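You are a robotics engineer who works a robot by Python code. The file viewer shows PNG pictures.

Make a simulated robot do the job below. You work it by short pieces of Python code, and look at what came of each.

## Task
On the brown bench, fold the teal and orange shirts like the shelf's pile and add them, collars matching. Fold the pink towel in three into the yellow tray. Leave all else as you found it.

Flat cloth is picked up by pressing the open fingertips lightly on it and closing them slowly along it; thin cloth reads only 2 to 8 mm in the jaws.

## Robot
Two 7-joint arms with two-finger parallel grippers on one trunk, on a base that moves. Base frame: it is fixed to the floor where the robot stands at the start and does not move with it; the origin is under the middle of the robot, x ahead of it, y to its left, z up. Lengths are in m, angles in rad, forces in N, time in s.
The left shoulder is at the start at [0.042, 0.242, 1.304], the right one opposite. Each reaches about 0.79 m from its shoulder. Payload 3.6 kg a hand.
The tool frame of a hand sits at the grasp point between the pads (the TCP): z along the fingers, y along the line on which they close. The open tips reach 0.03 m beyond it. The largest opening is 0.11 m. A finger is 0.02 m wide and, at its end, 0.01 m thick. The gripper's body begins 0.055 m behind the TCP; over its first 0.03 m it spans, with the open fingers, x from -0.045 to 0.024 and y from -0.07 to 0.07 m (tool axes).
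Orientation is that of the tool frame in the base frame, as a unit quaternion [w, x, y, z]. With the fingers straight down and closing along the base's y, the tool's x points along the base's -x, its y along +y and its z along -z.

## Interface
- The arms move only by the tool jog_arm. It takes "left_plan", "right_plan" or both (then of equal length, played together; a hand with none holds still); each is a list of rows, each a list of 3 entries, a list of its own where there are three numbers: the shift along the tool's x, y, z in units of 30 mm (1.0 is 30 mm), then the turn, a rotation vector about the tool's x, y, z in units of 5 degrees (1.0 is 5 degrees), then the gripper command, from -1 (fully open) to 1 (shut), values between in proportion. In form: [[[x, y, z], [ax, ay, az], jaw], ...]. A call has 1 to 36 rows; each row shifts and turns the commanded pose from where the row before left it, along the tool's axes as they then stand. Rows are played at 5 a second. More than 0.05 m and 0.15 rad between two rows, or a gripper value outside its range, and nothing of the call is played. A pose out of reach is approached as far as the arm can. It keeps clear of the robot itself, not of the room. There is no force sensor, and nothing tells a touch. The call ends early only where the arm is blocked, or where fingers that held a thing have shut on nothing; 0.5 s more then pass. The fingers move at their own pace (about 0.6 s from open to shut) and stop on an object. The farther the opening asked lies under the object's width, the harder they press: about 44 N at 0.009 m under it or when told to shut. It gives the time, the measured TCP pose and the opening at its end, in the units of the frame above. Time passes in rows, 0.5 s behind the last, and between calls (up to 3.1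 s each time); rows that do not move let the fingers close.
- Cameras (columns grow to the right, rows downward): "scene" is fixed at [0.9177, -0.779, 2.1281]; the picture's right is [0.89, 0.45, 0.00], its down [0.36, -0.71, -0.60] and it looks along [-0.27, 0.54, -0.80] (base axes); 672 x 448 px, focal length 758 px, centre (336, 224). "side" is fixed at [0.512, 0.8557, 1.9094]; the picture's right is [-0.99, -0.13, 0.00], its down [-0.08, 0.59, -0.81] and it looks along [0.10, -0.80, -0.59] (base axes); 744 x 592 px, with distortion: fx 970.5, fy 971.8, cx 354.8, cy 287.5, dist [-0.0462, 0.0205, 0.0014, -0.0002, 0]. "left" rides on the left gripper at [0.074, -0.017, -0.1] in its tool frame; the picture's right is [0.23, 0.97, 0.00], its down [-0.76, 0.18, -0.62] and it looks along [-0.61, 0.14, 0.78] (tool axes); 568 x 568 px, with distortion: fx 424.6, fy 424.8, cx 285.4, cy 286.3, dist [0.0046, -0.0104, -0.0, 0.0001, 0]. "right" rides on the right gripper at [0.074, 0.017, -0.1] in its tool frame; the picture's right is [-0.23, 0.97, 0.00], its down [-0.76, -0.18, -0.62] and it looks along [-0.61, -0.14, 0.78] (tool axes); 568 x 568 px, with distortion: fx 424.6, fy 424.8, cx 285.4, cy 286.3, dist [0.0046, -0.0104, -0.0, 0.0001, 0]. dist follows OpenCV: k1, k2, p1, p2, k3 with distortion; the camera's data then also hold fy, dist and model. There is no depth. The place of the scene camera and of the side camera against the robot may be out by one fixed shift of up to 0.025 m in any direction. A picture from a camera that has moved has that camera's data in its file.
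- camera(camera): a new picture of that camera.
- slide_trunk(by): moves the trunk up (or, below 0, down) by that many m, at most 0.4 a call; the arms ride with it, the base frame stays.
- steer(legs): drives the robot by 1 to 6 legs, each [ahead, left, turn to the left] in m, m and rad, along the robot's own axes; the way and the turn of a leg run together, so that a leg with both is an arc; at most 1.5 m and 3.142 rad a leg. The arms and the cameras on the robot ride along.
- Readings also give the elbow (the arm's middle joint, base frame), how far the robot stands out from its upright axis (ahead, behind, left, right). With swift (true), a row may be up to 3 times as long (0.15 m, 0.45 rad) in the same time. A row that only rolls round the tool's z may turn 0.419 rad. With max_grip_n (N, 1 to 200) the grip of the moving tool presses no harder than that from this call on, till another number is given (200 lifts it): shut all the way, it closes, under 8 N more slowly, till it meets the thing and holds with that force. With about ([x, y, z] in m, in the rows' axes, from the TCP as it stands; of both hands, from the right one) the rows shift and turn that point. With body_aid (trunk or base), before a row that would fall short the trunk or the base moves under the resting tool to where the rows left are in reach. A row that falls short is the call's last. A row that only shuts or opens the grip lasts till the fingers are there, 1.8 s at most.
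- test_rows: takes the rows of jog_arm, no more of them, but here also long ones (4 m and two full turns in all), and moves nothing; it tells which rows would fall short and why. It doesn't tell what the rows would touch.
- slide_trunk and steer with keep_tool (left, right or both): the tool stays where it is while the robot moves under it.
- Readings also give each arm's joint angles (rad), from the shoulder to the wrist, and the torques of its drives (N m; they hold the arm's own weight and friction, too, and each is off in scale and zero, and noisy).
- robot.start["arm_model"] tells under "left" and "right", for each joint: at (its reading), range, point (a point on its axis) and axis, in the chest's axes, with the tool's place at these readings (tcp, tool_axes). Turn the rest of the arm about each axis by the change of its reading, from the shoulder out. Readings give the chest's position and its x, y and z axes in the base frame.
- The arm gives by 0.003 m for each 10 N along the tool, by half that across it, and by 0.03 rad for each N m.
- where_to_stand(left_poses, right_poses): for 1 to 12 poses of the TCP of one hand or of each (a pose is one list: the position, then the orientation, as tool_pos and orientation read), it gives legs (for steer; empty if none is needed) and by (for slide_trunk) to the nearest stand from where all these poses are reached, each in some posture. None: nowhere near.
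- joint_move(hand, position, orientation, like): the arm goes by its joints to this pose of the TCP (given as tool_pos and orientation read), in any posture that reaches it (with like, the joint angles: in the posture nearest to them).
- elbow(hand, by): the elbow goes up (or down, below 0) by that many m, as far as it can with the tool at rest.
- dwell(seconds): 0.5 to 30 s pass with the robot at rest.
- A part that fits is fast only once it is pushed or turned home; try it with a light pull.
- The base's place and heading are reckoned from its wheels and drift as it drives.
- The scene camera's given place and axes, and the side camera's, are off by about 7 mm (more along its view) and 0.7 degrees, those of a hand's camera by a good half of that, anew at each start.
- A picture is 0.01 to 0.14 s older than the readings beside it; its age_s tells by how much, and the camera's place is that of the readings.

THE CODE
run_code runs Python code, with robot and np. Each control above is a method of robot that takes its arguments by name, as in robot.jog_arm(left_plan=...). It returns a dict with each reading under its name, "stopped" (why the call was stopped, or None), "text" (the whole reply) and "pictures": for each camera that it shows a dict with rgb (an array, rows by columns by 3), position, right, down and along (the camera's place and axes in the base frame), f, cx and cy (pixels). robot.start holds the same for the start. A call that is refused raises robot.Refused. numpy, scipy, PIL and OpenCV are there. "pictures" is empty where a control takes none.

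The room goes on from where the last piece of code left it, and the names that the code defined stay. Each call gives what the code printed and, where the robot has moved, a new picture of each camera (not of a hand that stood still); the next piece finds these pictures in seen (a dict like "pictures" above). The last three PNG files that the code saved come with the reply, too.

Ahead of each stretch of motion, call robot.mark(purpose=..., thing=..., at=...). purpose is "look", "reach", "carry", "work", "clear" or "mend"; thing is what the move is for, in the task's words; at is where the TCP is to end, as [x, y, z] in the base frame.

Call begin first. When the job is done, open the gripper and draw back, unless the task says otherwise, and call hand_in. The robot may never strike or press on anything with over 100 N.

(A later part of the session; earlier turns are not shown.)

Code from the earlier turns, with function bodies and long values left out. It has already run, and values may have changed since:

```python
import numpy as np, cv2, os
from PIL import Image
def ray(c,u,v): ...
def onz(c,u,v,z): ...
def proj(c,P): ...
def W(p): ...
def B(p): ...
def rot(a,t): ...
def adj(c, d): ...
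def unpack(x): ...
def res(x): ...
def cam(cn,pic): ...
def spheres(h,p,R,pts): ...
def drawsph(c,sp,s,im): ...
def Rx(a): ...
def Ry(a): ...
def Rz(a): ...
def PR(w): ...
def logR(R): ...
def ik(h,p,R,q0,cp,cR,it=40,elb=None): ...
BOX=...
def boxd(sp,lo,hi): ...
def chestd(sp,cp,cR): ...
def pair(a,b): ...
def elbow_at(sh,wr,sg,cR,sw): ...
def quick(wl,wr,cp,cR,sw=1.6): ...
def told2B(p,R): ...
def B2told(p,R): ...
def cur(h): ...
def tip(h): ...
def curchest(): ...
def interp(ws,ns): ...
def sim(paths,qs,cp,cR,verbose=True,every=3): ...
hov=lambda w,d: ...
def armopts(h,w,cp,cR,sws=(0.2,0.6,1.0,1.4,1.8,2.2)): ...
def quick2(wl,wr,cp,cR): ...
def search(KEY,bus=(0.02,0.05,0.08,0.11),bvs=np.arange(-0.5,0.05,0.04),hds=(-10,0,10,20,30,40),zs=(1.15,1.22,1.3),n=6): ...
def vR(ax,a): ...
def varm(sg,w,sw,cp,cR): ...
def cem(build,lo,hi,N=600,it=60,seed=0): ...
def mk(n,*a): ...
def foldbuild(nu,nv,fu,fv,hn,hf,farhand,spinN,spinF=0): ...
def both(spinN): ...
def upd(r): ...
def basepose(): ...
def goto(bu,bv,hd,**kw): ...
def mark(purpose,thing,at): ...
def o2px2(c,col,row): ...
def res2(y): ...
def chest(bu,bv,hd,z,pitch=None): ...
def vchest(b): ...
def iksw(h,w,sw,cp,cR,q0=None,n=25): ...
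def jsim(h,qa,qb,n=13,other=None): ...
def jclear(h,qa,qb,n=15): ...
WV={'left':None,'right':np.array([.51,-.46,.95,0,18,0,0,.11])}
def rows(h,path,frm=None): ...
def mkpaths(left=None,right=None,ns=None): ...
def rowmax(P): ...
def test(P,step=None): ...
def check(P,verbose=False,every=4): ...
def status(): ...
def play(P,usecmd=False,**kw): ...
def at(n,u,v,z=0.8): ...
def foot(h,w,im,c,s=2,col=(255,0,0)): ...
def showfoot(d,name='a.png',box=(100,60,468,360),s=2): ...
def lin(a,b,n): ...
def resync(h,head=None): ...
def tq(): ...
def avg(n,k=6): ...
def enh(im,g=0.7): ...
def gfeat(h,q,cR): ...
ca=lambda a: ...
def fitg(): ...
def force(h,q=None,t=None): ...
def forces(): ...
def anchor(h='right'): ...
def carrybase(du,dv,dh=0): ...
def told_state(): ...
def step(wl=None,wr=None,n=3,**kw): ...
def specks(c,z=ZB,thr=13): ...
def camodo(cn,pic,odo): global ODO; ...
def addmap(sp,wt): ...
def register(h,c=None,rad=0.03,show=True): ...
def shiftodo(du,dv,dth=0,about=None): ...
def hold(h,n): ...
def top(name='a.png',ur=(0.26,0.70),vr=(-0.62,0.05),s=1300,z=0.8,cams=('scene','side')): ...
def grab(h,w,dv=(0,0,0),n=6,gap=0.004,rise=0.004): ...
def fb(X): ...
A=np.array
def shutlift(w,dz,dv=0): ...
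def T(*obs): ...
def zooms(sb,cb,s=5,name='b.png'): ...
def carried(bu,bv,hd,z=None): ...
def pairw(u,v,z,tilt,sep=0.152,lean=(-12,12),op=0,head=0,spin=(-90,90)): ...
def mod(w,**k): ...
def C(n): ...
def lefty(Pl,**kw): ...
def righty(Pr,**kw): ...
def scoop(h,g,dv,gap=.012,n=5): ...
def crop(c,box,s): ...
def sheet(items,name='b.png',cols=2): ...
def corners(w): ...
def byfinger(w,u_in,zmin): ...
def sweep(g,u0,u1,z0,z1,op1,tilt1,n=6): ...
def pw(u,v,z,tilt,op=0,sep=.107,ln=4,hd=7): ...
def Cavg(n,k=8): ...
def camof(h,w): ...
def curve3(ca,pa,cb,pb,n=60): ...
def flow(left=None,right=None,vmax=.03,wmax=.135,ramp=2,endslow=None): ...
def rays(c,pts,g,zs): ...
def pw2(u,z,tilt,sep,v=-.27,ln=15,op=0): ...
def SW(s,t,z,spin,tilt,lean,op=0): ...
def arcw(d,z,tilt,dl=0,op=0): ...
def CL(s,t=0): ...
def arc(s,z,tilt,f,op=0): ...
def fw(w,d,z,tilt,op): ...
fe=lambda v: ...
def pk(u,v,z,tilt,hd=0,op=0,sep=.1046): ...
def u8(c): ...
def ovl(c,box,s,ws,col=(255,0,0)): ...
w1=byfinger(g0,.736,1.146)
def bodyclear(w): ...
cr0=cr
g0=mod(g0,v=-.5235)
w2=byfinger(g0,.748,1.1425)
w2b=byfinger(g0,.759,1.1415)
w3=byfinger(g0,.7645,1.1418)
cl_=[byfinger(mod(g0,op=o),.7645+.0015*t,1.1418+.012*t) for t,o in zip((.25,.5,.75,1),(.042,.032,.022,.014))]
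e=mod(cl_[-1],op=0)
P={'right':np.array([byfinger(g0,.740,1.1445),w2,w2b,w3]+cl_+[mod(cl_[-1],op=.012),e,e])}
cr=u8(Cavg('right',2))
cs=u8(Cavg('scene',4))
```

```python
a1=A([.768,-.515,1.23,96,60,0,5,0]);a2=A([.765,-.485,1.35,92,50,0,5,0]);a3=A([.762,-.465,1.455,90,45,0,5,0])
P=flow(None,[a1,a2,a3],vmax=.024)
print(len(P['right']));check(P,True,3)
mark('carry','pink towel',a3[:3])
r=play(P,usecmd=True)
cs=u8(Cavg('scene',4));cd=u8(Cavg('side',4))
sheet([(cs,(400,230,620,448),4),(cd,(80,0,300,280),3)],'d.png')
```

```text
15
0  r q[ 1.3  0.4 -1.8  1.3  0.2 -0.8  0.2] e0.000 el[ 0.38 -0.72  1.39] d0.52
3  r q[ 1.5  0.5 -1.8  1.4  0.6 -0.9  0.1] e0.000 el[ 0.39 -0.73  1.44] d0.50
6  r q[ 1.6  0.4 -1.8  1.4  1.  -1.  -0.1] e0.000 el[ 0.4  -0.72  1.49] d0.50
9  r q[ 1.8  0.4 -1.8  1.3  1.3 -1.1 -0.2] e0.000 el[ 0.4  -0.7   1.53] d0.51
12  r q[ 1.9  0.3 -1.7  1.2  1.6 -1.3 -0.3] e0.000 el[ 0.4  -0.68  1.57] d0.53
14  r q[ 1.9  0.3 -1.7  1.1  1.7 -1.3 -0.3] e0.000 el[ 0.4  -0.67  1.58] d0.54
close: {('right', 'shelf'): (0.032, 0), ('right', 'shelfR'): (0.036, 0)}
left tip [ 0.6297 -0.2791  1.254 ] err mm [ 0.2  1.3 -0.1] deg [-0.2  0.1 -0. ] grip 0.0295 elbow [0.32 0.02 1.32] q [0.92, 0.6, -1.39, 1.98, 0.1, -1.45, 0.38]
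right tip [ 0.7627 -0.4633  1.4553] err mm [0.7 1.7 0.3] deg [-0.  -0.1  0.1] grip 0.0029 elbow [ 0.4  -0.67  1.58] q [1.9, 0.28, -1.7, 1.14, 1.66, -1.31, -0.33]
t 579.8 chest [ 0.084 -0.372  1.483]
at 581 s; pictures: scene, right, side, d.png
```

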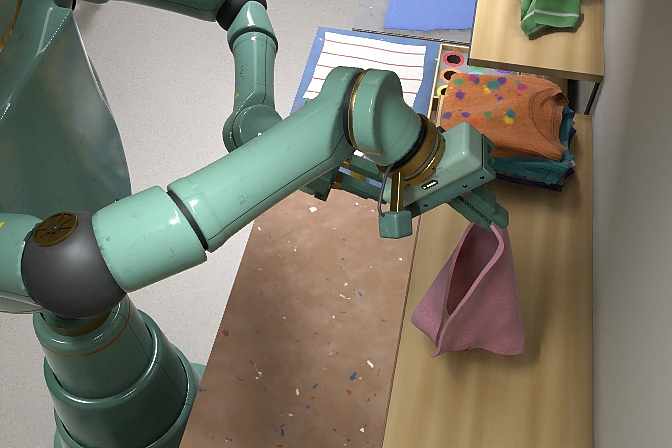

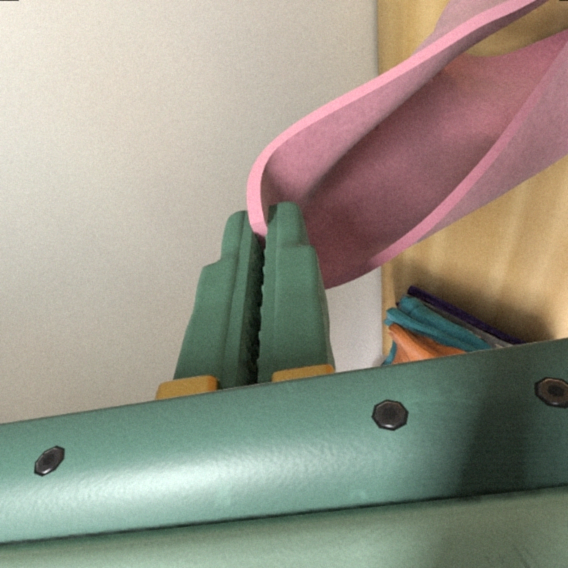

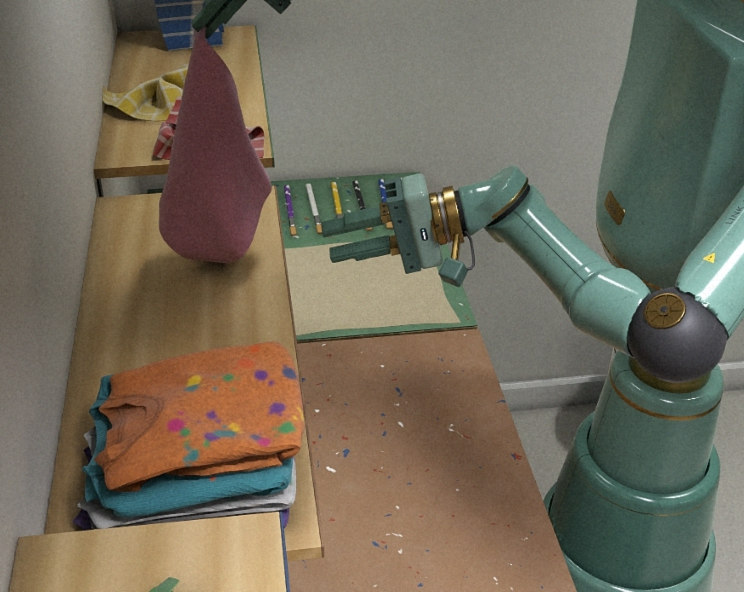

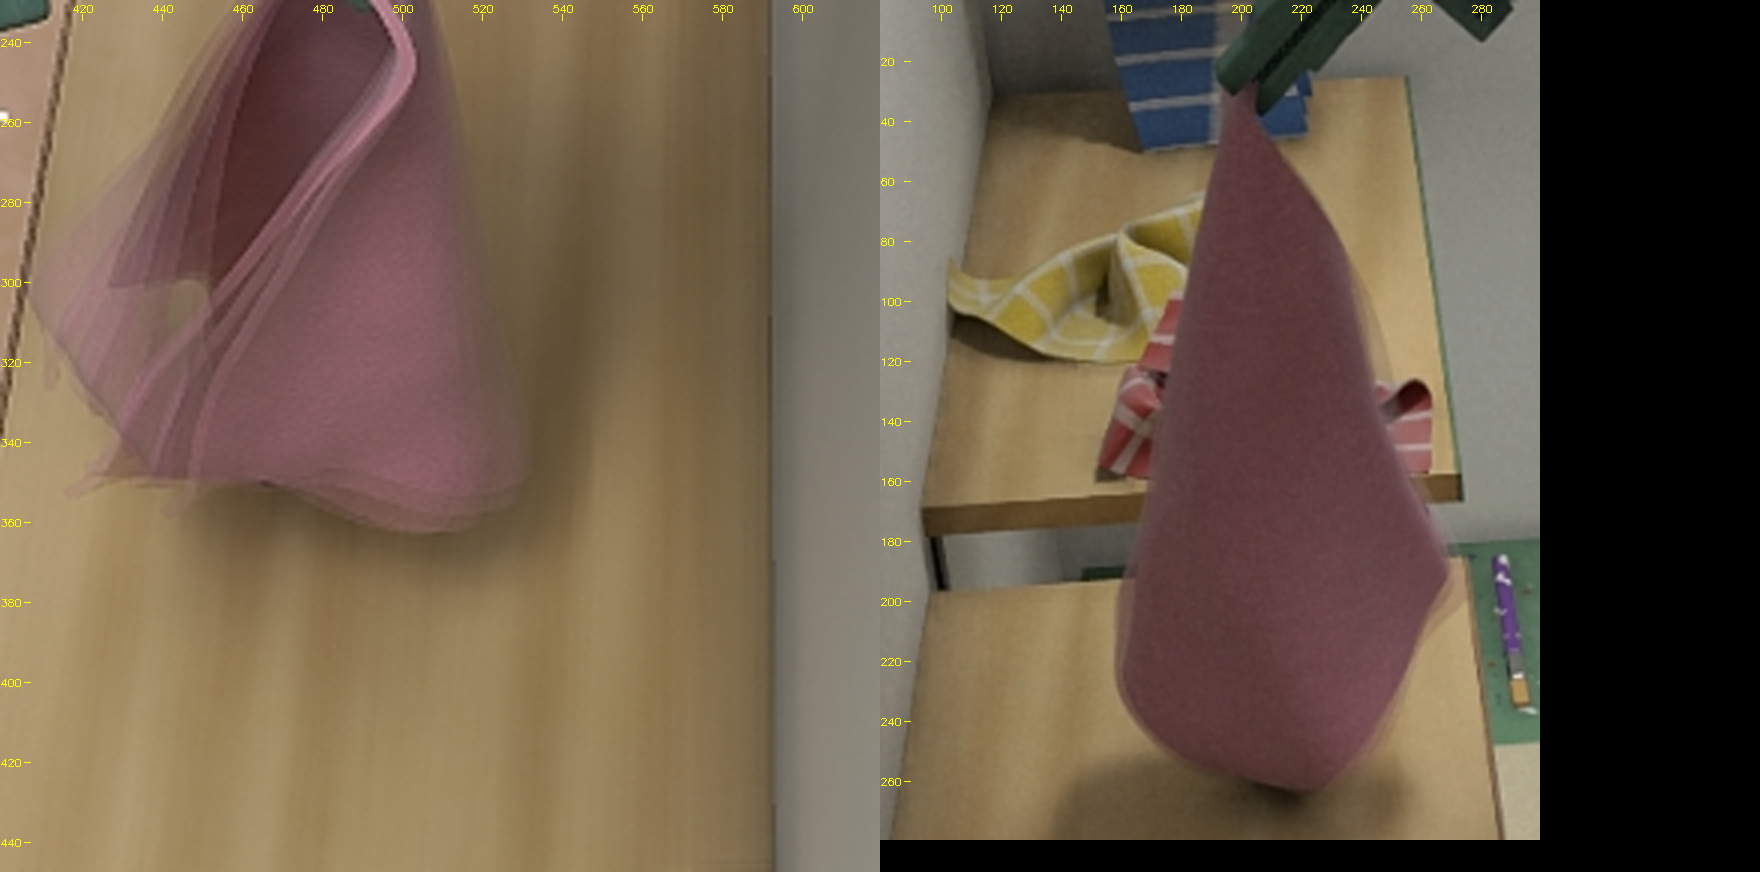

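```python
cs=C('scene');cd=C('side');cl=C('left');cr=C('right')
sheet([(cs,(380,200,560,380),4),(cd,(130,20,310,280),3),(cl,(0,0,568,400),1),(cr,(200,0,568,330),2)],'d.png')
print(robot.camera(camera='side').get('time'))
```

```text
None
at 583 s; pictures: d.png
```

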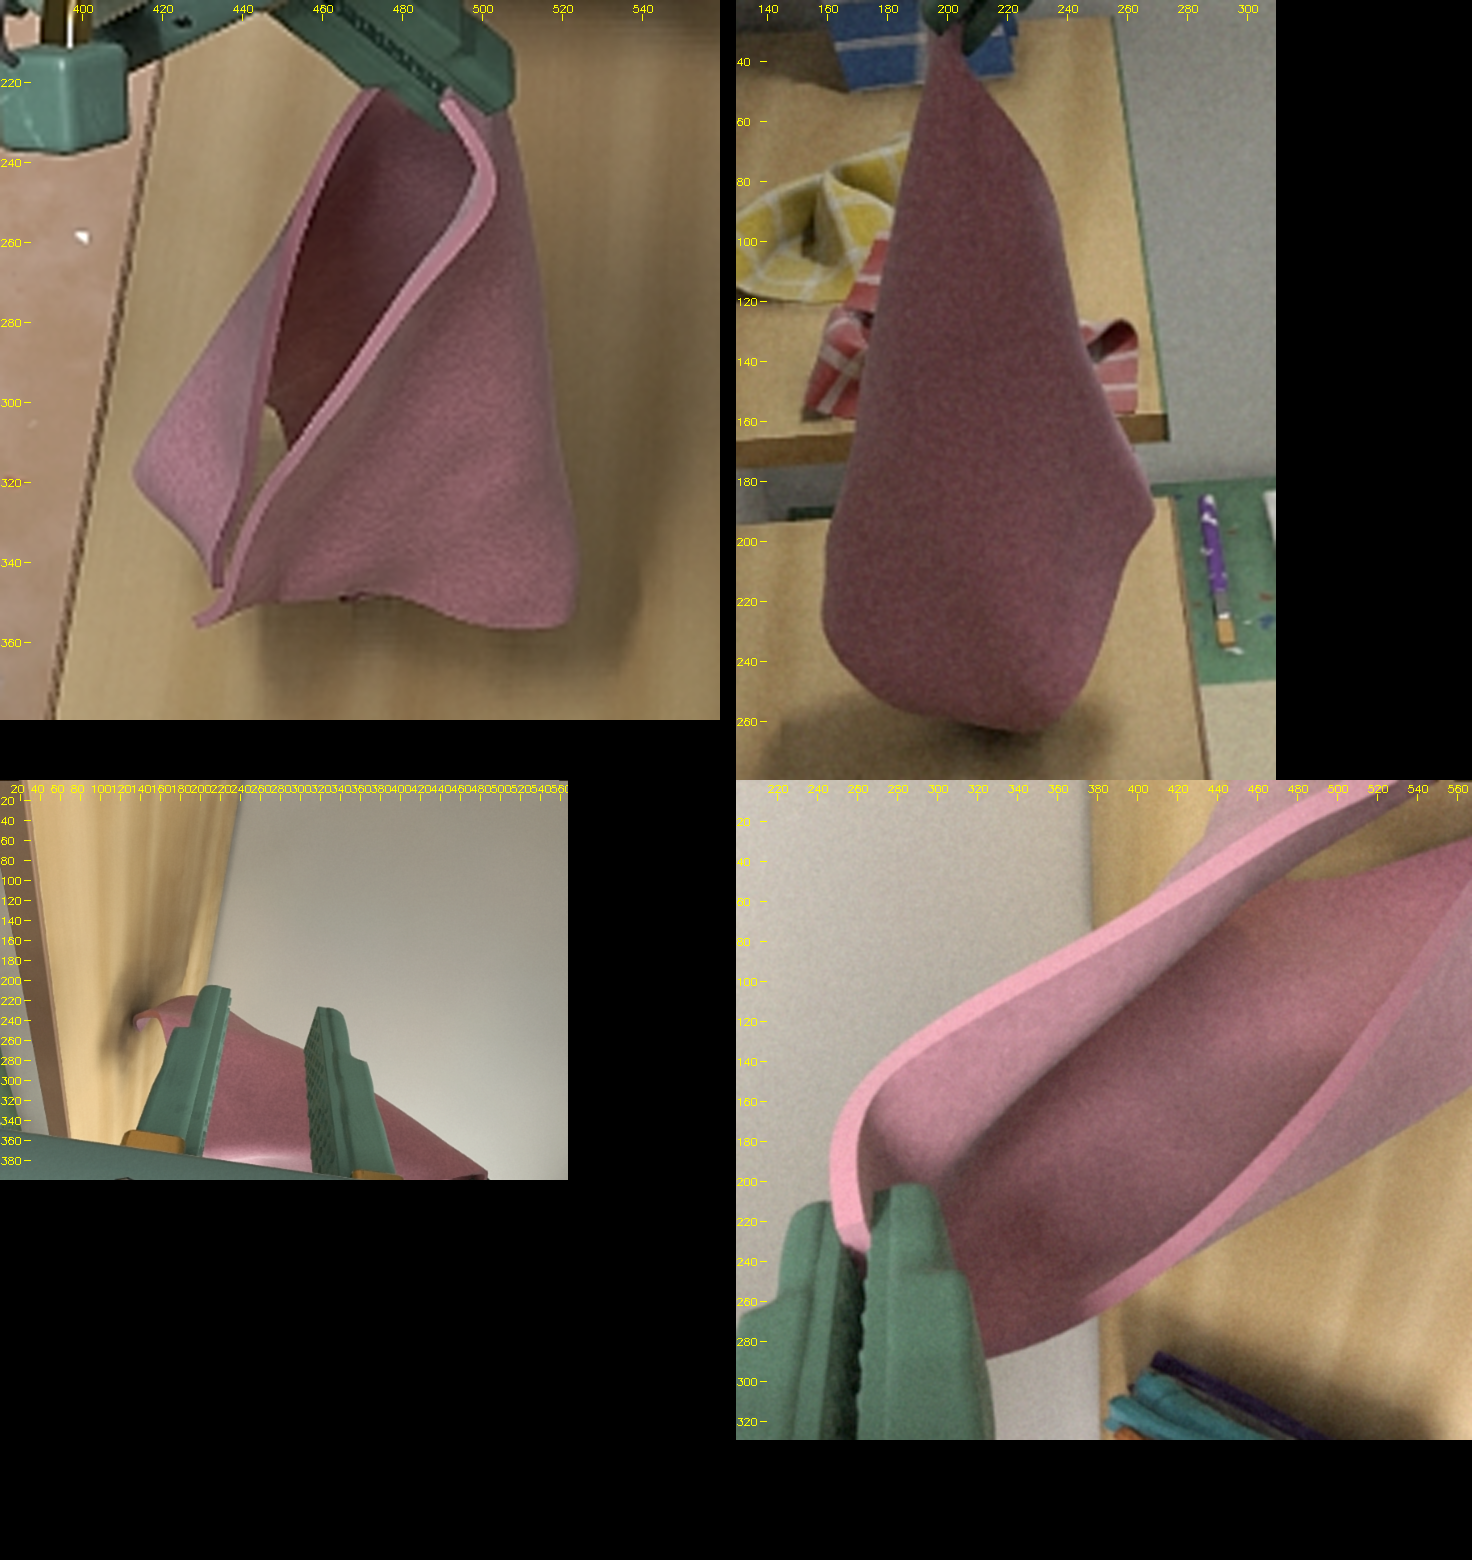

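```python
print(T((cs,413,318),(cd,268,190)),T((cs,465,349),(cl,137,243)),T((cs,520,350),(cd,160,222)))
for zz in(1.20,1.22,1.24): print(zz,B(onz(cs,434,346,zz)).round(3),B(onz(cs,428,355,zz)).round(3))
b1=A([.735,-.485,1.462,50,30,-8,0,0]);b2=A([.712,-.50,1.458,5,12,-18,0,0]);b3=A([.708,-.502,1.438,0,10,-20,0,0])
l1_=A([.59,-.30,1.26,-50,78,0,-12,.03]);l2_=A([.56,-.37,1.268,-8,80,0,-20,.03]);l3_=A([.56,-.385,1.27,0,80,0,-20,.03])
P=flow([l1_,l2_,l3_],[b1,b2,b3],vmax=.02,wmax=.1,endslow=4)
print(len(P['right']));check(P,True,3);test(P)
```

```text
(array([ 0.689, -0.463,  1.219]), [0.001, 0.001]) (array([ 0.768, -0.446,  1.127]), [0.0007, 0.0007]) (array([ 0.839, -0.461,  1.18 ]), [0.0011, 0.0011])
1.2 [ 0.721 -0.489  1.2  ] [ 0.715 -0.503  1.2  ]
1.22 [ 0.72  -0.499  1.22 ] [ 0.714 -0.514  1.22 ]
1.24 [ 0.72 -0.51  1.24] [ 0.714 -0.524  1.24 ]
21
0  l q[ 0.9  0.6 -1.4  2.   0.1 -1.4  0.4] e0.000 el[0.32 0.02 1.32] d0.38 r q[ 1.9  0.3 -1.7  1.1  1.7 -1.3 -0.3] e0.000 el[ 0.4  -0.67  1.58] d0.54
3  l q[ 0.8  0.6 -1.3  2.   0.1 -1.4  0.5] e0.000 el[0.31 0.02 1.3 ] d0.37 r q[ 1.9  0.2 -1.7  1.1  1.8 -1.5 -0.1] e0.000 el[ 0.4  -0.66  1.59] d0.55
6  l q[ 0.8  0.6 -1.3  2.1  0.  -1.4  0.7] e0.000 el[0.3  0.02 1.29] d0.36 r q[ 2.   0.2 -1.8  0.9  1.9 -1.6  0.2] e0.000 el[ 0.39 -0.64  1.6 ] d0.56
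9  l q[ 0.7  0.6 -1.2  2.1 -0.  -1.4  0.9] e0.000 el[0.28 0.02 1.27] d0.35 r q[ 2.   0.1 -1.8  0.8  2.1 -1.7  0.4] e0.000 el[ 0.39 -0.62  1.6 ] d0.58
12  l q[ 0.6  0.5 -1.2  2.1 -0.1 -1.3  1. ] e0.000 el[0.27 0.01 1.26] d0.34 r q[ 2.  -0.  -1.8  0.5  2.2 -1.9  0.6] e0.000 el[ 0.39 -0.58  1.59] d0.59
15  l q[ 0.5  0.5 -1.1  2.1 -0.1 -1.3  1.2] e0.000 el[ 0.26 -0.02  1.24] d0.34 r q[ 1.9 -0.1 -1.5  0.3  2.  -2.2  0.9] e0.009 el[ 0.39 -0.54  1.58] d0.60
18  l q[ 0.5  0.4 -1.1  2.1 -0.1 -1.2  1.3] e0.000 el[ 0.26 -0.05  1.22] d0.35 r q[ 1.7 -0.2 -0.6  0.5  1.2 -2.5  1.2] e0.032 el[ 0.4  -0.55  1.54] d0.60
20  l q[ 0.5  0.3 -1.1  2.1 -0.1 -1.2  1.3] e0.000 el[ 0.25 -0.06  1.22] d0.36 r q[ 1.7 -0.2 -0.6  0.5  1.3 -2.5  1.3] e0.030 el[ 0.41 -0.55  1.53] d0.60
close: {('right', 'err'): (0.033, 17)}
test (step 1): every row is in reach {'left': (np.float64(0.01), np.float64(0.095)), 'right': (np.float64(0.008), np.float64(0.095))}
at 583 s; pictures: scene, side
```

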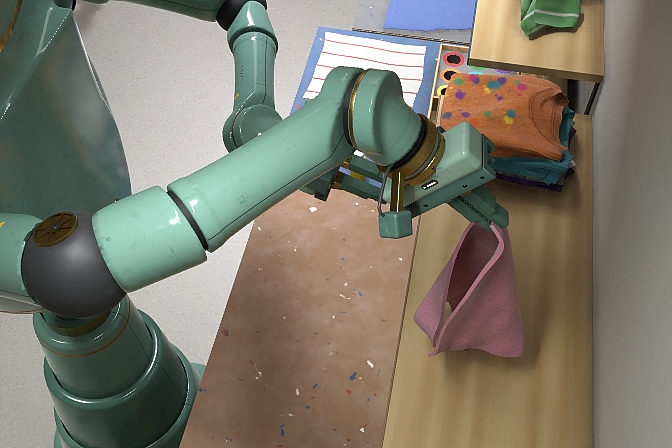

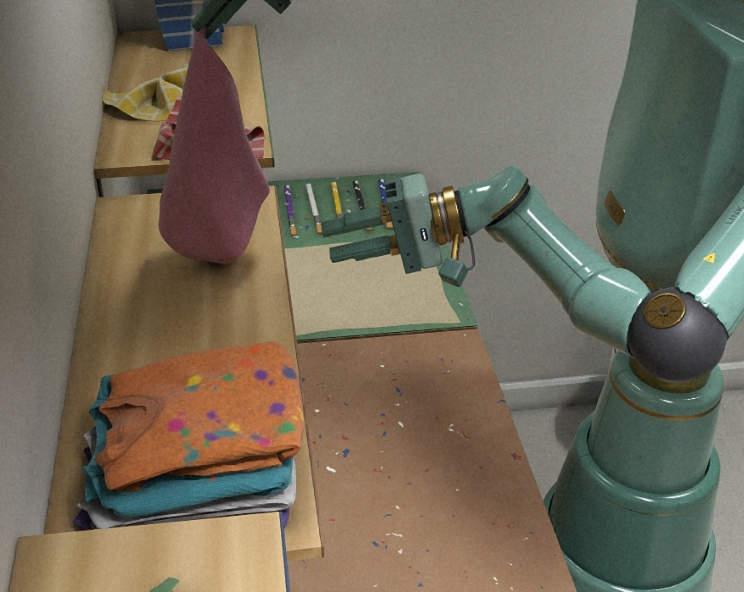

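```python
b1=A([.742,-.485,1.466,52,38,-5,0,0]);b2=A([.720,-.50,1.462,14,29,-11,0,0]);b3=A([.717,-.502,1.442,10,28,-12,0,0])
P=flow([l1_,l2_,l3_],[b1,b2,b3],vmax=.02,wmax=.1,endslow=4)
print(len(P['right']));check(P,True,3)
```

```text
19
0  l q[ 0.9  0.6 -1.4  2.   0.1 -1.4  0.4] e0.000 el[0.32 0.02 1.32] d0.38 r q[ 1.9  0.3 -1.7  1.1  1.7 -1.3 -0.3] e0.000 el[ 0.4  -0.67  1.58] d0.54
3  l q[ 0.8  0.6 -1.3  2.   0.1 -1.4  0.6] e0.000 el[0.31 0.02 1.3 ] d0.37 r q[ 1.9  0.3 -1.7  1.1  1.7 -1.4 -0. ] e0.000 el[ 0.39 -0.67  1.59] d0.54
6  l q[ 0.7  0.6 -1.3  2.1  0.  -1.4  0.7] e0.000 el[0.29 0.02 1.28] d0.35 r q[ 2.   0.2 -1.8  1.1  1.8 -1.5  0.3] e0.000 el[ 0.39 -0.66  1.6 ] d0.54
9  l q[ 0.7  0.6 -1.2  2.1 -0.  -1.3  0.9] e0.000 el[0.28 0.01 1.27] d0.35 r q[ 2.   0.2 -1.8  1.   1.9 -1.6  0.5] e0.000 el[ 0.39 -0.66  1.6 ] d0.55
12  l q[ 0.6  0.5 -1.1  2.1 -0.1 -1.3  1.1] e0.000 el[ 0.27 -0.01  1.25] d0.34 r q[ 2.   0.2 -1.8  1.   2.  -1.6  0.8] e0.000 el[ 0.39 -0.65  1.61] d0.55
15  l q[ 0.5  0.4 -1.1  2.1 -0.1 -1.2  1.3] e0.000 el[ 0.26 -0.04  1.23] d0.35 r q[ 2.   0.2 -1.9  1.   2.1 -1.7  1. ] e0.000 el[ 0.39 -0.64  1.61] d0.56
18  l q[ 0.5  0.3 -1.1  2.1 -0.1 -1.2  1.3] e0.000 el[ 0.25 -0.06  1.22] d0.36 r q[ 2.   0.2 -1.9  1.   2.1 -1.7  1.1] e0.000 el[ 0.39 -0.64  1.61] d0.55
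close: {}
at 583 s; pictures: none, as the robot has not moved
```

```python
mark('reach','pink towel',l3_[:3])
r=play(P,usecmd=True)
```

```text
left tip [ 0.56   -0.3848  1.2699] err mm [-0.   0.1 -0. ] deg [0.1 0.1 0. ] grip 0.0295 elbow [ 0.25 -0.06  1.22] q [0.46, 0.32, -1.04, 2.08, -0.14, -1.24, 1.31]
right tip [ 0.7175 -0.5014  1.4415] err mm [ 0.4  0.6 -0.5] deg [-0.  -0.1  0.1] grip 0.0029 elbow [ 0.39 -0.64  1.61] q [2.01, 0.18, -1.88, 1.02, 2.06, -1.68, 1.09]
t 587.4 chest [ 0.084 -0.373  1.484]
at 588 s; pictures: scene, right, left, side
```

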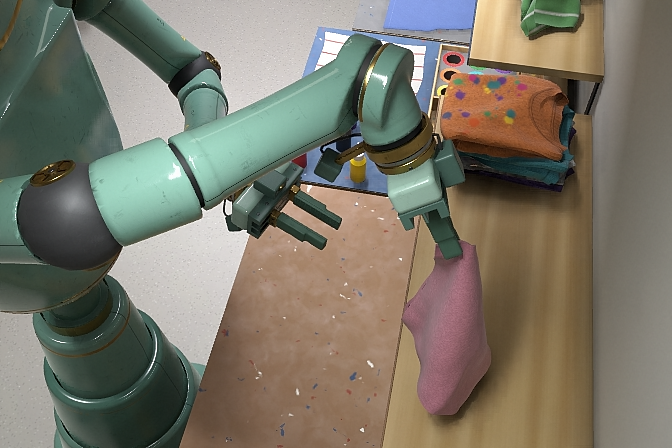

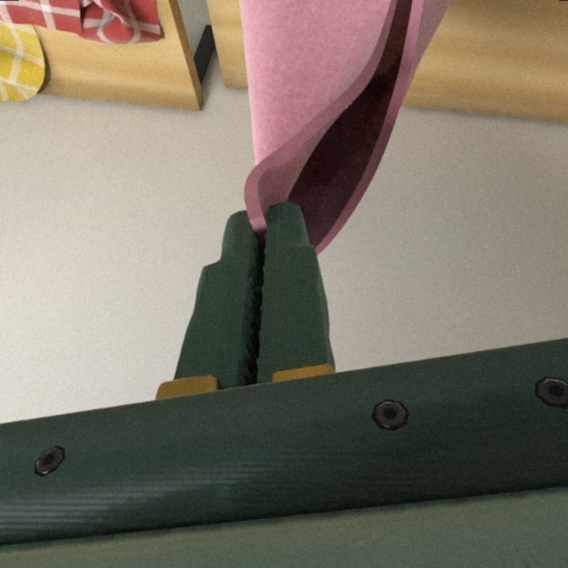

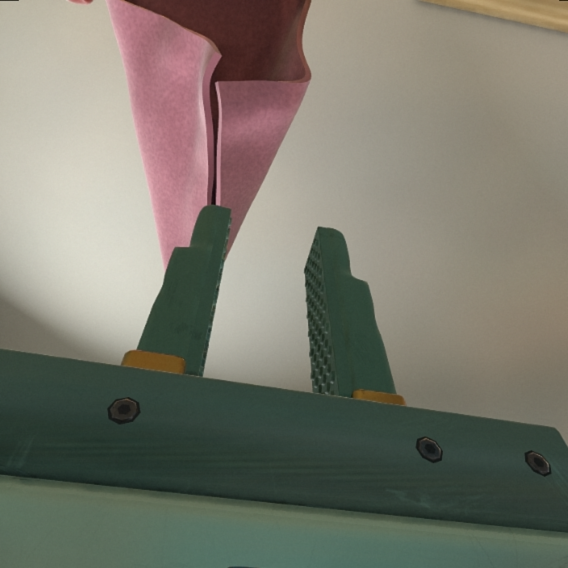

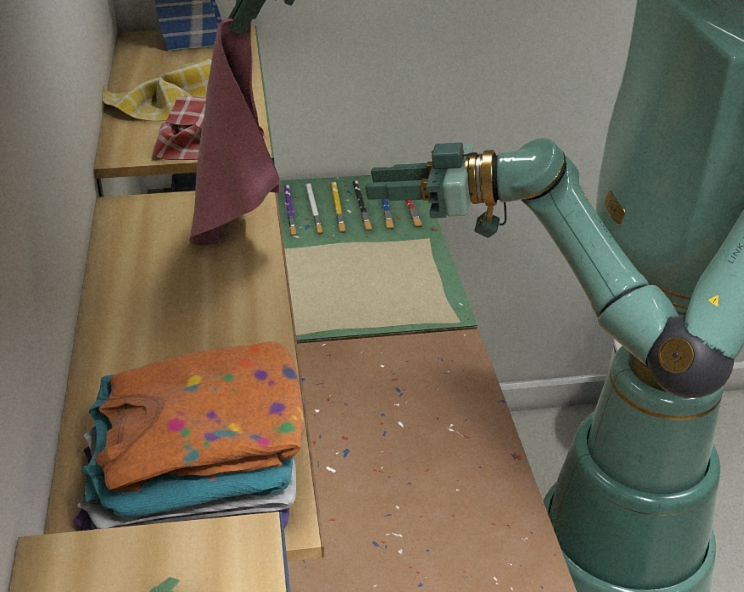

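```python
cs=C('scene');cd=C('side');cl=C('left');cr=C('right')
sheet([(cs,(360,220,560,420),4),(cd,(150,10,350,276),3),(cl,(84,0,484,380),2),(cr,(84,0,484,380),2)],'d.png')
```

```text
at 589 s; pictures: d.png
```

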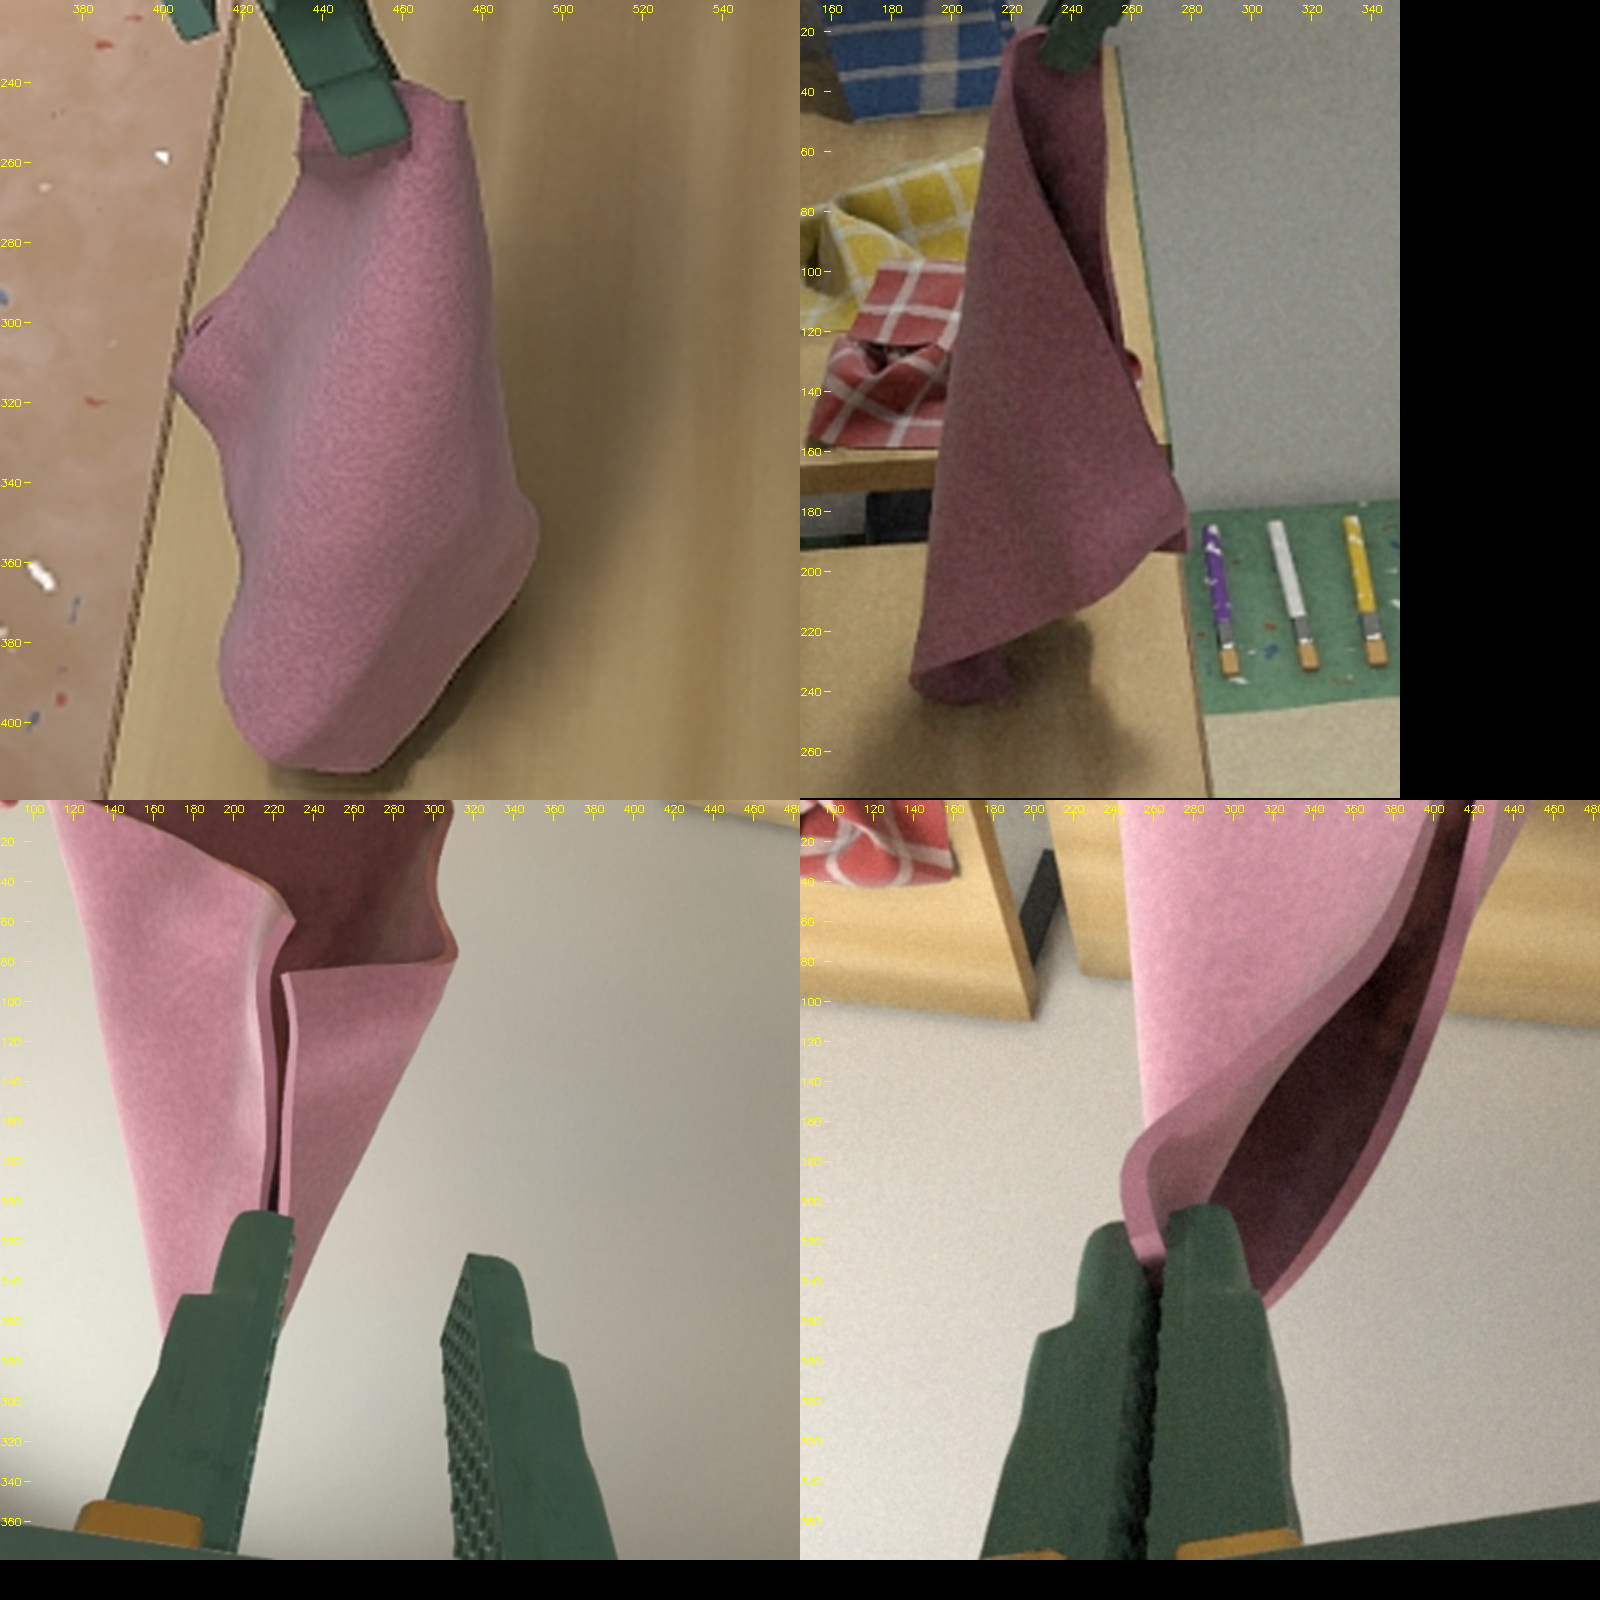

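```python
cs=u8(Cavg('scene',4));cd=u8(Cavg('side',4));cl=u8(Cavg('left',3))
sheet([(cs,(390,270,450,340),10),(cd,(235,140,305,220),9),(cl,(180,20,330,160),5)],'d.png',3)
for nm,a in (('c2',(225,86)),('c1',(230,60)),('bulge',(311,77)),('mid',(268,83))):
    o,r_=ray(cl,*a);o=B(o);r_=B(r_)
    pts=A([o+r_*(u-o[0])/r_[0] for u in (.65,.66,.67,.68,.69)])
    print(nm,pts.round(3).tolist(),'\n scene',proj(cs,W(pts)).round().tolist(),'\n side',proj(cd,W(pts)).round().tolist())
```

```text
c2 [[0.65, -0.452, 1.231], [0.66, -0.457, 1.232], [0.67, -0.461, 1.233], [0.68, -0.466, 1.234], [0.69, -0.47, 1.234]] 
 scene [[387.0, 302.0], [394.0, 306.0], [401.0, 310.0], [408.0, 314.0], [415.0, 318.0]] 
 side [[297.0, 185.0], [290.0, 183.0], [282.0, 181.0], [274.0, 179.0], [267.0, 178.0]]
c1 [[0.65, -0.451, 1.218], [0.66, -0.456, 1.219], [0.67, -0.46, 1.219], [0.68, -0.465, 1.219], [0.69, -0.47, 1.219]] 
 scene [[387.0, 307.0], [393.0, 311.0], [400.0, 315.0], [407.0, 319.0], [414.0, 323.0]] 
 side [[298.0, 193.0], [290.0, 191.0], [282.0, 190.0], [275.0, 189.0], [267.0, 187.0]]
bulge [[0.65, -0.407, 1.217], [0.66, -0.41, 1.217], [0.67, -0.412, 1.217], [0.68, -0.415, 1.217], [0.69, -0.417, 1.217]] 
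 scene [[392.0, 280.0], [398.0, 283.0], [405.0, 286.0], [412.0, 288.0], [419.0, 291.0]] 
 side [[300.0, 211.0], [293.0, 210.0], [285.0, 210.0], [277.0, 209.0], [270.0, 209.0]]
mid [[0.65, -0.429, 1.224], [0.66, -0.432, 1.225], [0.67, -0.436, 1.225], [0.68, -0.439, 1.226], [0.69, -0.443, 1.226]] 
 scene [[389.0, 290.0], [396.0, 294.0], [403.0, 297.0], [410.0, 300.0], [417.0, 303.0]] 
 side [[299.0, 198.0], [291.0, 197.0], [284.0, 195.0], [276.0, 194.0], [268.0, 193.0]]
at 589 s; pictures: none, as the robot has not moved
```

```python
sheet([(cs,(390,270,450,340),10),(cd,(235,140,305,220),9),(cl,(180,20,330,160),5)],'e.png',3)
print(T((cl,225,86),(cd,278,181)),T((cl,230,60),(cd,279,193)),T((cl,230,60),(cs,403,314)),T((cl,311,77),(cd,188,237)))
_=curve3(cl,[(230,86),(240,85),(260,84),(280,82),(300,80)],cd,[(278,182),(268,192),(255,206),(230,218),(205,228),(190,234)])
_=curve3(cl,[(229,100),(230,130),(228,170),(226,200)],cd,[(278,180),(272,165),(258,130),(243,100),(230,70),(221,45)])
```

```text
(array([ 0.675, -0.463,  1.233]), [0.0006, 0.0006]) (array([ 0.674, -0.461,  1.217]), [0.0024, 0.0024]) (array([ 0.673, -0.461,  1.22 ]), [0.0013, 0.0013]) (array([ 0.798, -0.432,  1.2  ]), [0.0236, 0.0236])
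(230, 86) [278. 182.] [ 0.676 -0.461  1.232] [0.0002, 0.0002]
(240, 85) [275. 185.] [ 0.68  -0.456  1.231] [0.0001, 0.0001]
(260, 84) [270. 190.] [ 0.688 -0.447  1.228] [0.0, 0.0]
(280, 82) [264. 197.] [ 0.697 -0.438  1.224] [0.0002, 0.0002]
(300, 80) [258. 203.] [ 0.705 -0.428  1.221] [0.0, 0.0]
(229, 100) [277. 177.] [ 0.677 -0.461  1.24 ] [0.0001, 0.0001]
(230, 130) [273. 167.] [ 0.682 -0.459  1.258] [0.0002, 0.0002]
(228, 170) [266. 149.] [ 0.69  -0.459  1.284] [0.0003, 0.0003]
(226, 200) [259. 134.] [ 0.697 -0.46   1.307] [0.0002, 0.0002]
at 589 s; pictures: none, as the robot has not moved
```

```python
cr=u8(Cavg('right',3))
sheet([(cs,(390,270,450,340),10),(cd,(225,130,305,220),8),(cl,(130,0,330,200),4),(cr,(300,0,500,200),4)],'d.png',2)
```

```text
at 589 s; pictures: d.png
```

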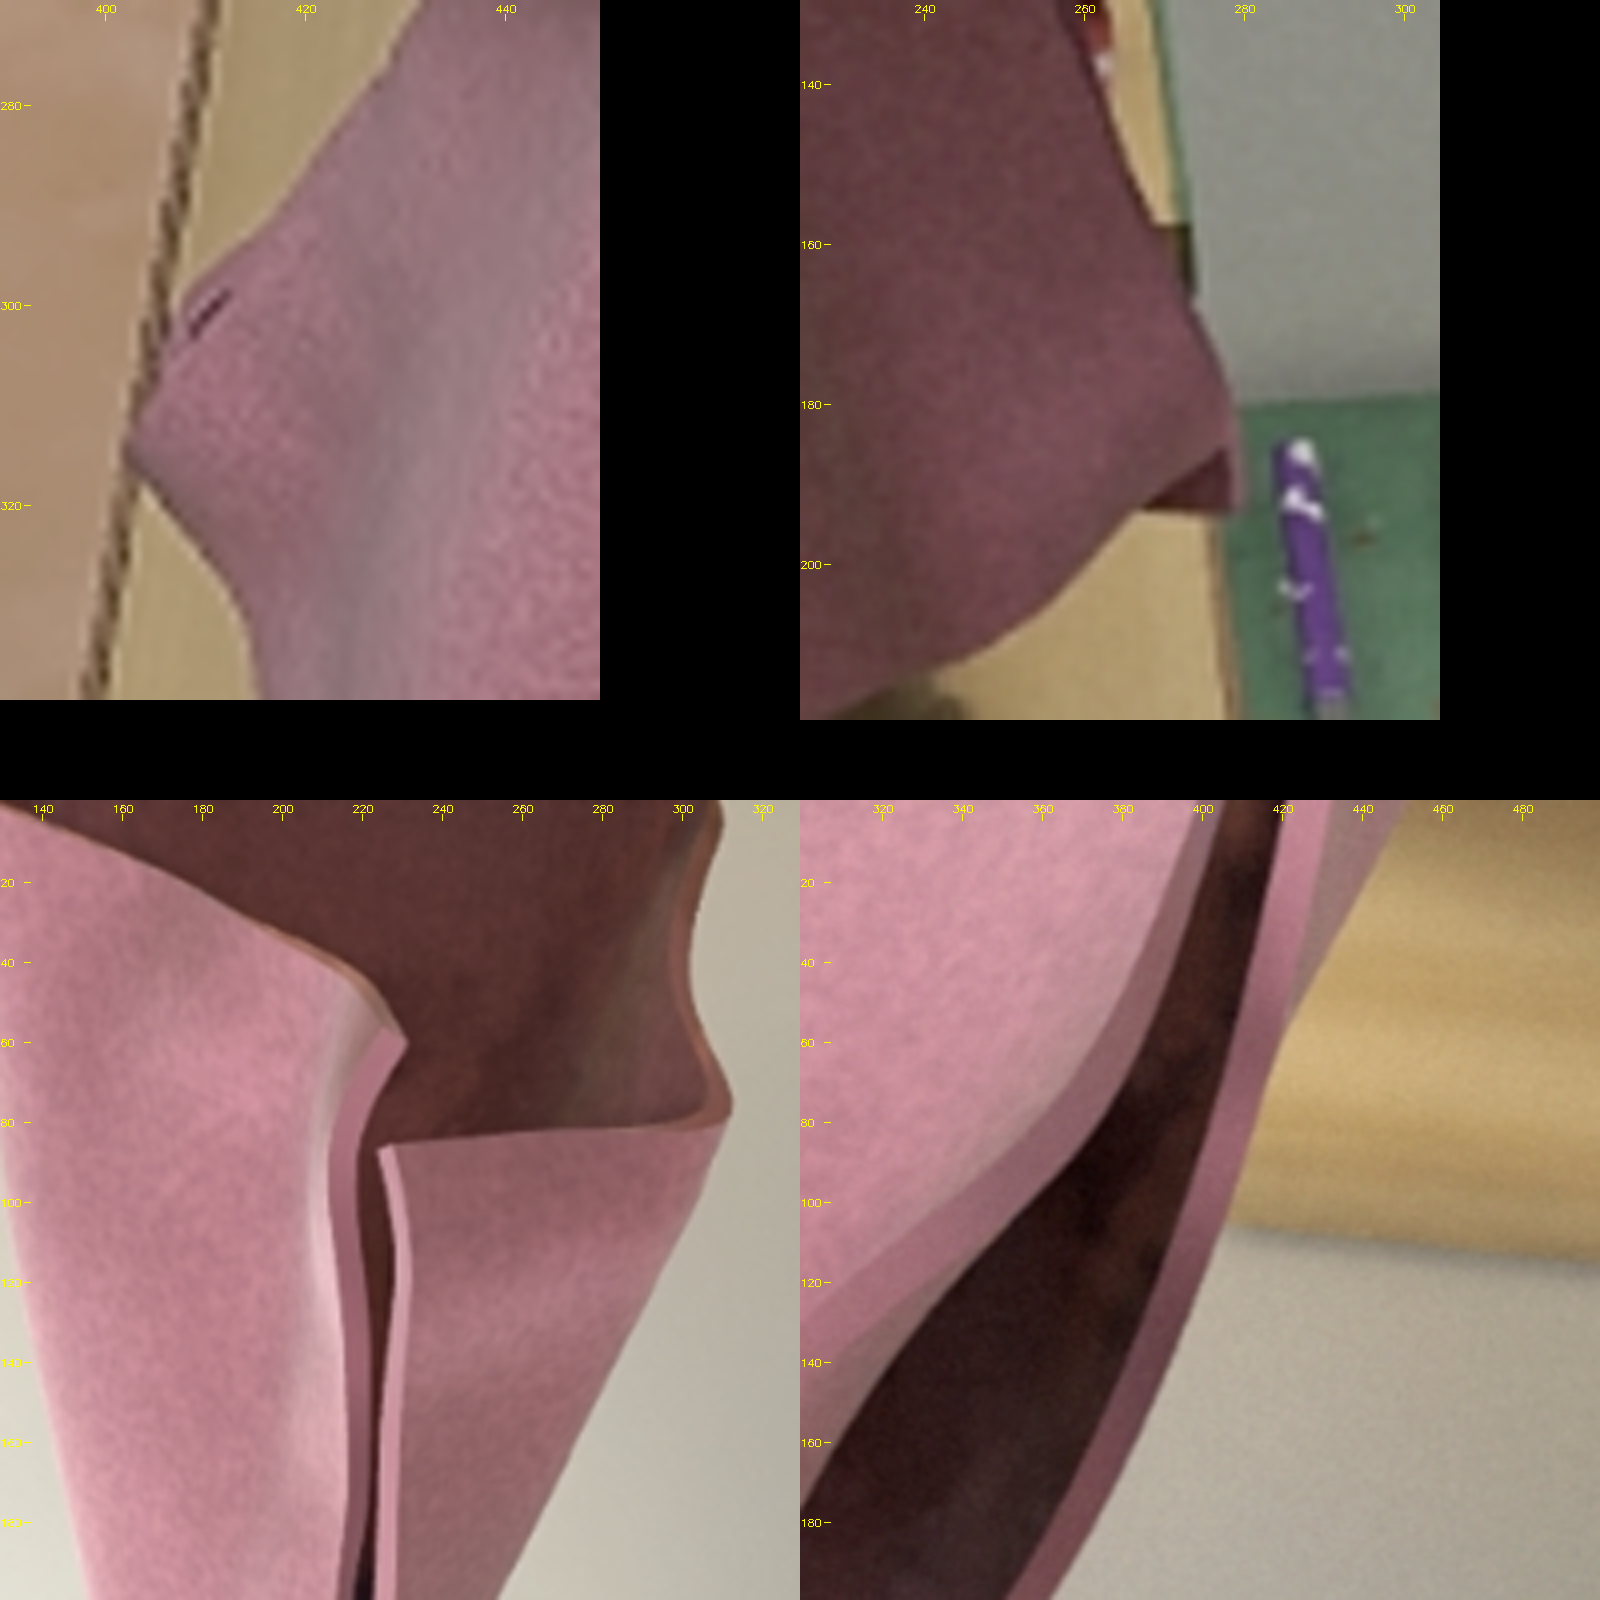

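```python
b4=A([.640,-.502,1.428,-3,3,-4,0,0])
P=flow(None,[b4],vmax=.012,wmax=.07,endslow=4)
print(len(P['right']));check(P,True,3)
mark('work','pink towel',b4[:3])
r=play(P,usecmd=True)
```

```text
11
0  r q[ 2.   0.2 -1.9  1.   2.1 -1.7  1.1] e0.000 el[ 0.39 -0.64  1.61] d0.55
3  r q[ 2.   0.2 -1.9  1.   2.3 -1.8  1.2] e0.000 el[ 0.39 -0.64  1.61] d0.56
6  r q[ 2.   0.2 -1.9  0.9  2.5 -2.   1.3] e0.000 el[ 0.39 -0.64  1.61] d0.56
9  r q[ 2.   0.2 -1.9  0.9  2.6 -2.   1.4] e0.000 el[ 0.39 -0.64  1.61] d0.56
10  r q[ 2.   0.2 -1.9  0.9  2.7 -2.   1.4] e0.000 el[ 0.39 -0.64  1.61] d0.56
close: {}
left tip [ 0.5599 -0.3847  1.2699] err mm [-0.1  0.3 -0. ] deg [0.1 0.1 0. ] grip 0.0295 elbow [ 0.25 -0.06  1.22] q [0.47, 0.32, -1.04, 2.08, -0.14, -1.24, 1.31]
right tip [ 0.6402 -0.501   1.4277] err mm [ 0.1  1.  -0.3] deg [ 0.  -0.2  0.1] grip 0.0029 elbow [ 0.39 -0.65  1.61] q [2.02, 0.19, -1.88, 0.92, 2.64, -2.04, 1.41]
t 591.6 chest [ 0.084 -0.373  1.484]
at 592 s; pictures: scene, right, side
```

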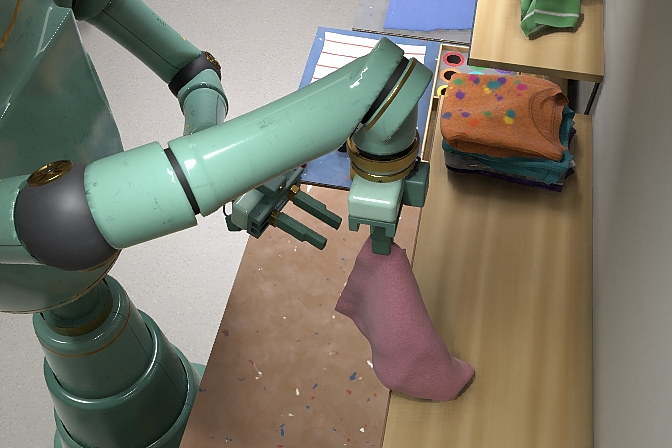

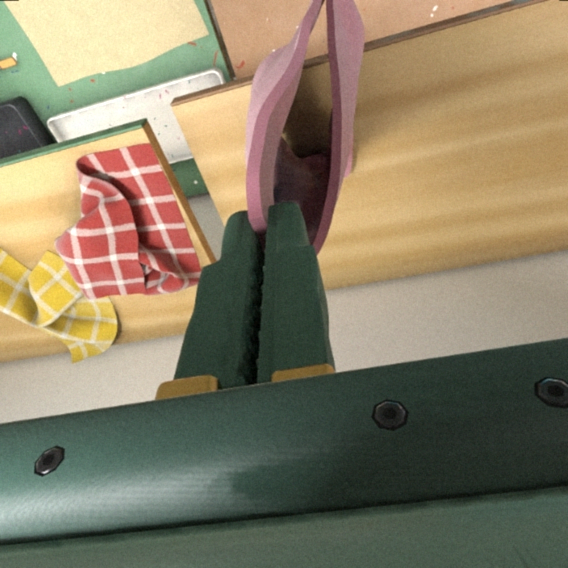

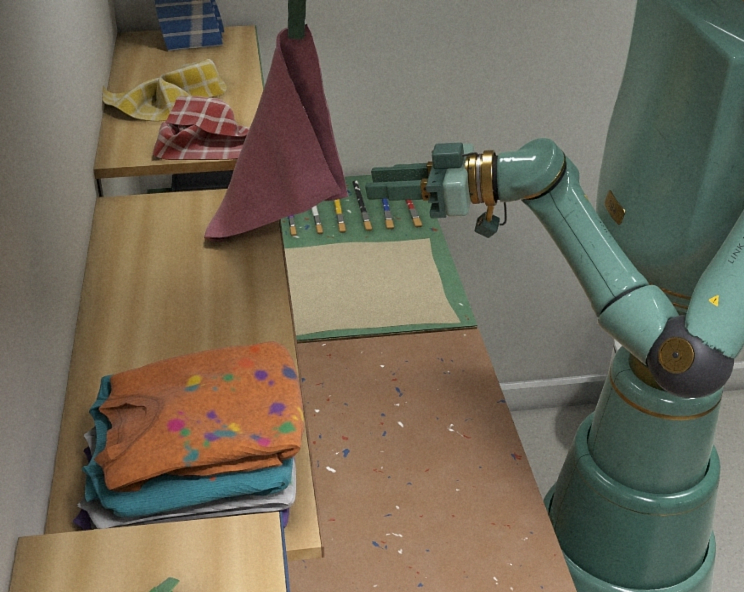

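```python
cs=C('scene');cd=C('side');cl=C('left');cr=C('right')
sheet([(cs,(300,220,500,420),4),(cd,(180,10,380,276),3),(cl,(44,0,444,380),2),(cr,(124,0,524,380),2)],'d.png')
```

```text
at 592 s; pictures: d.png
```

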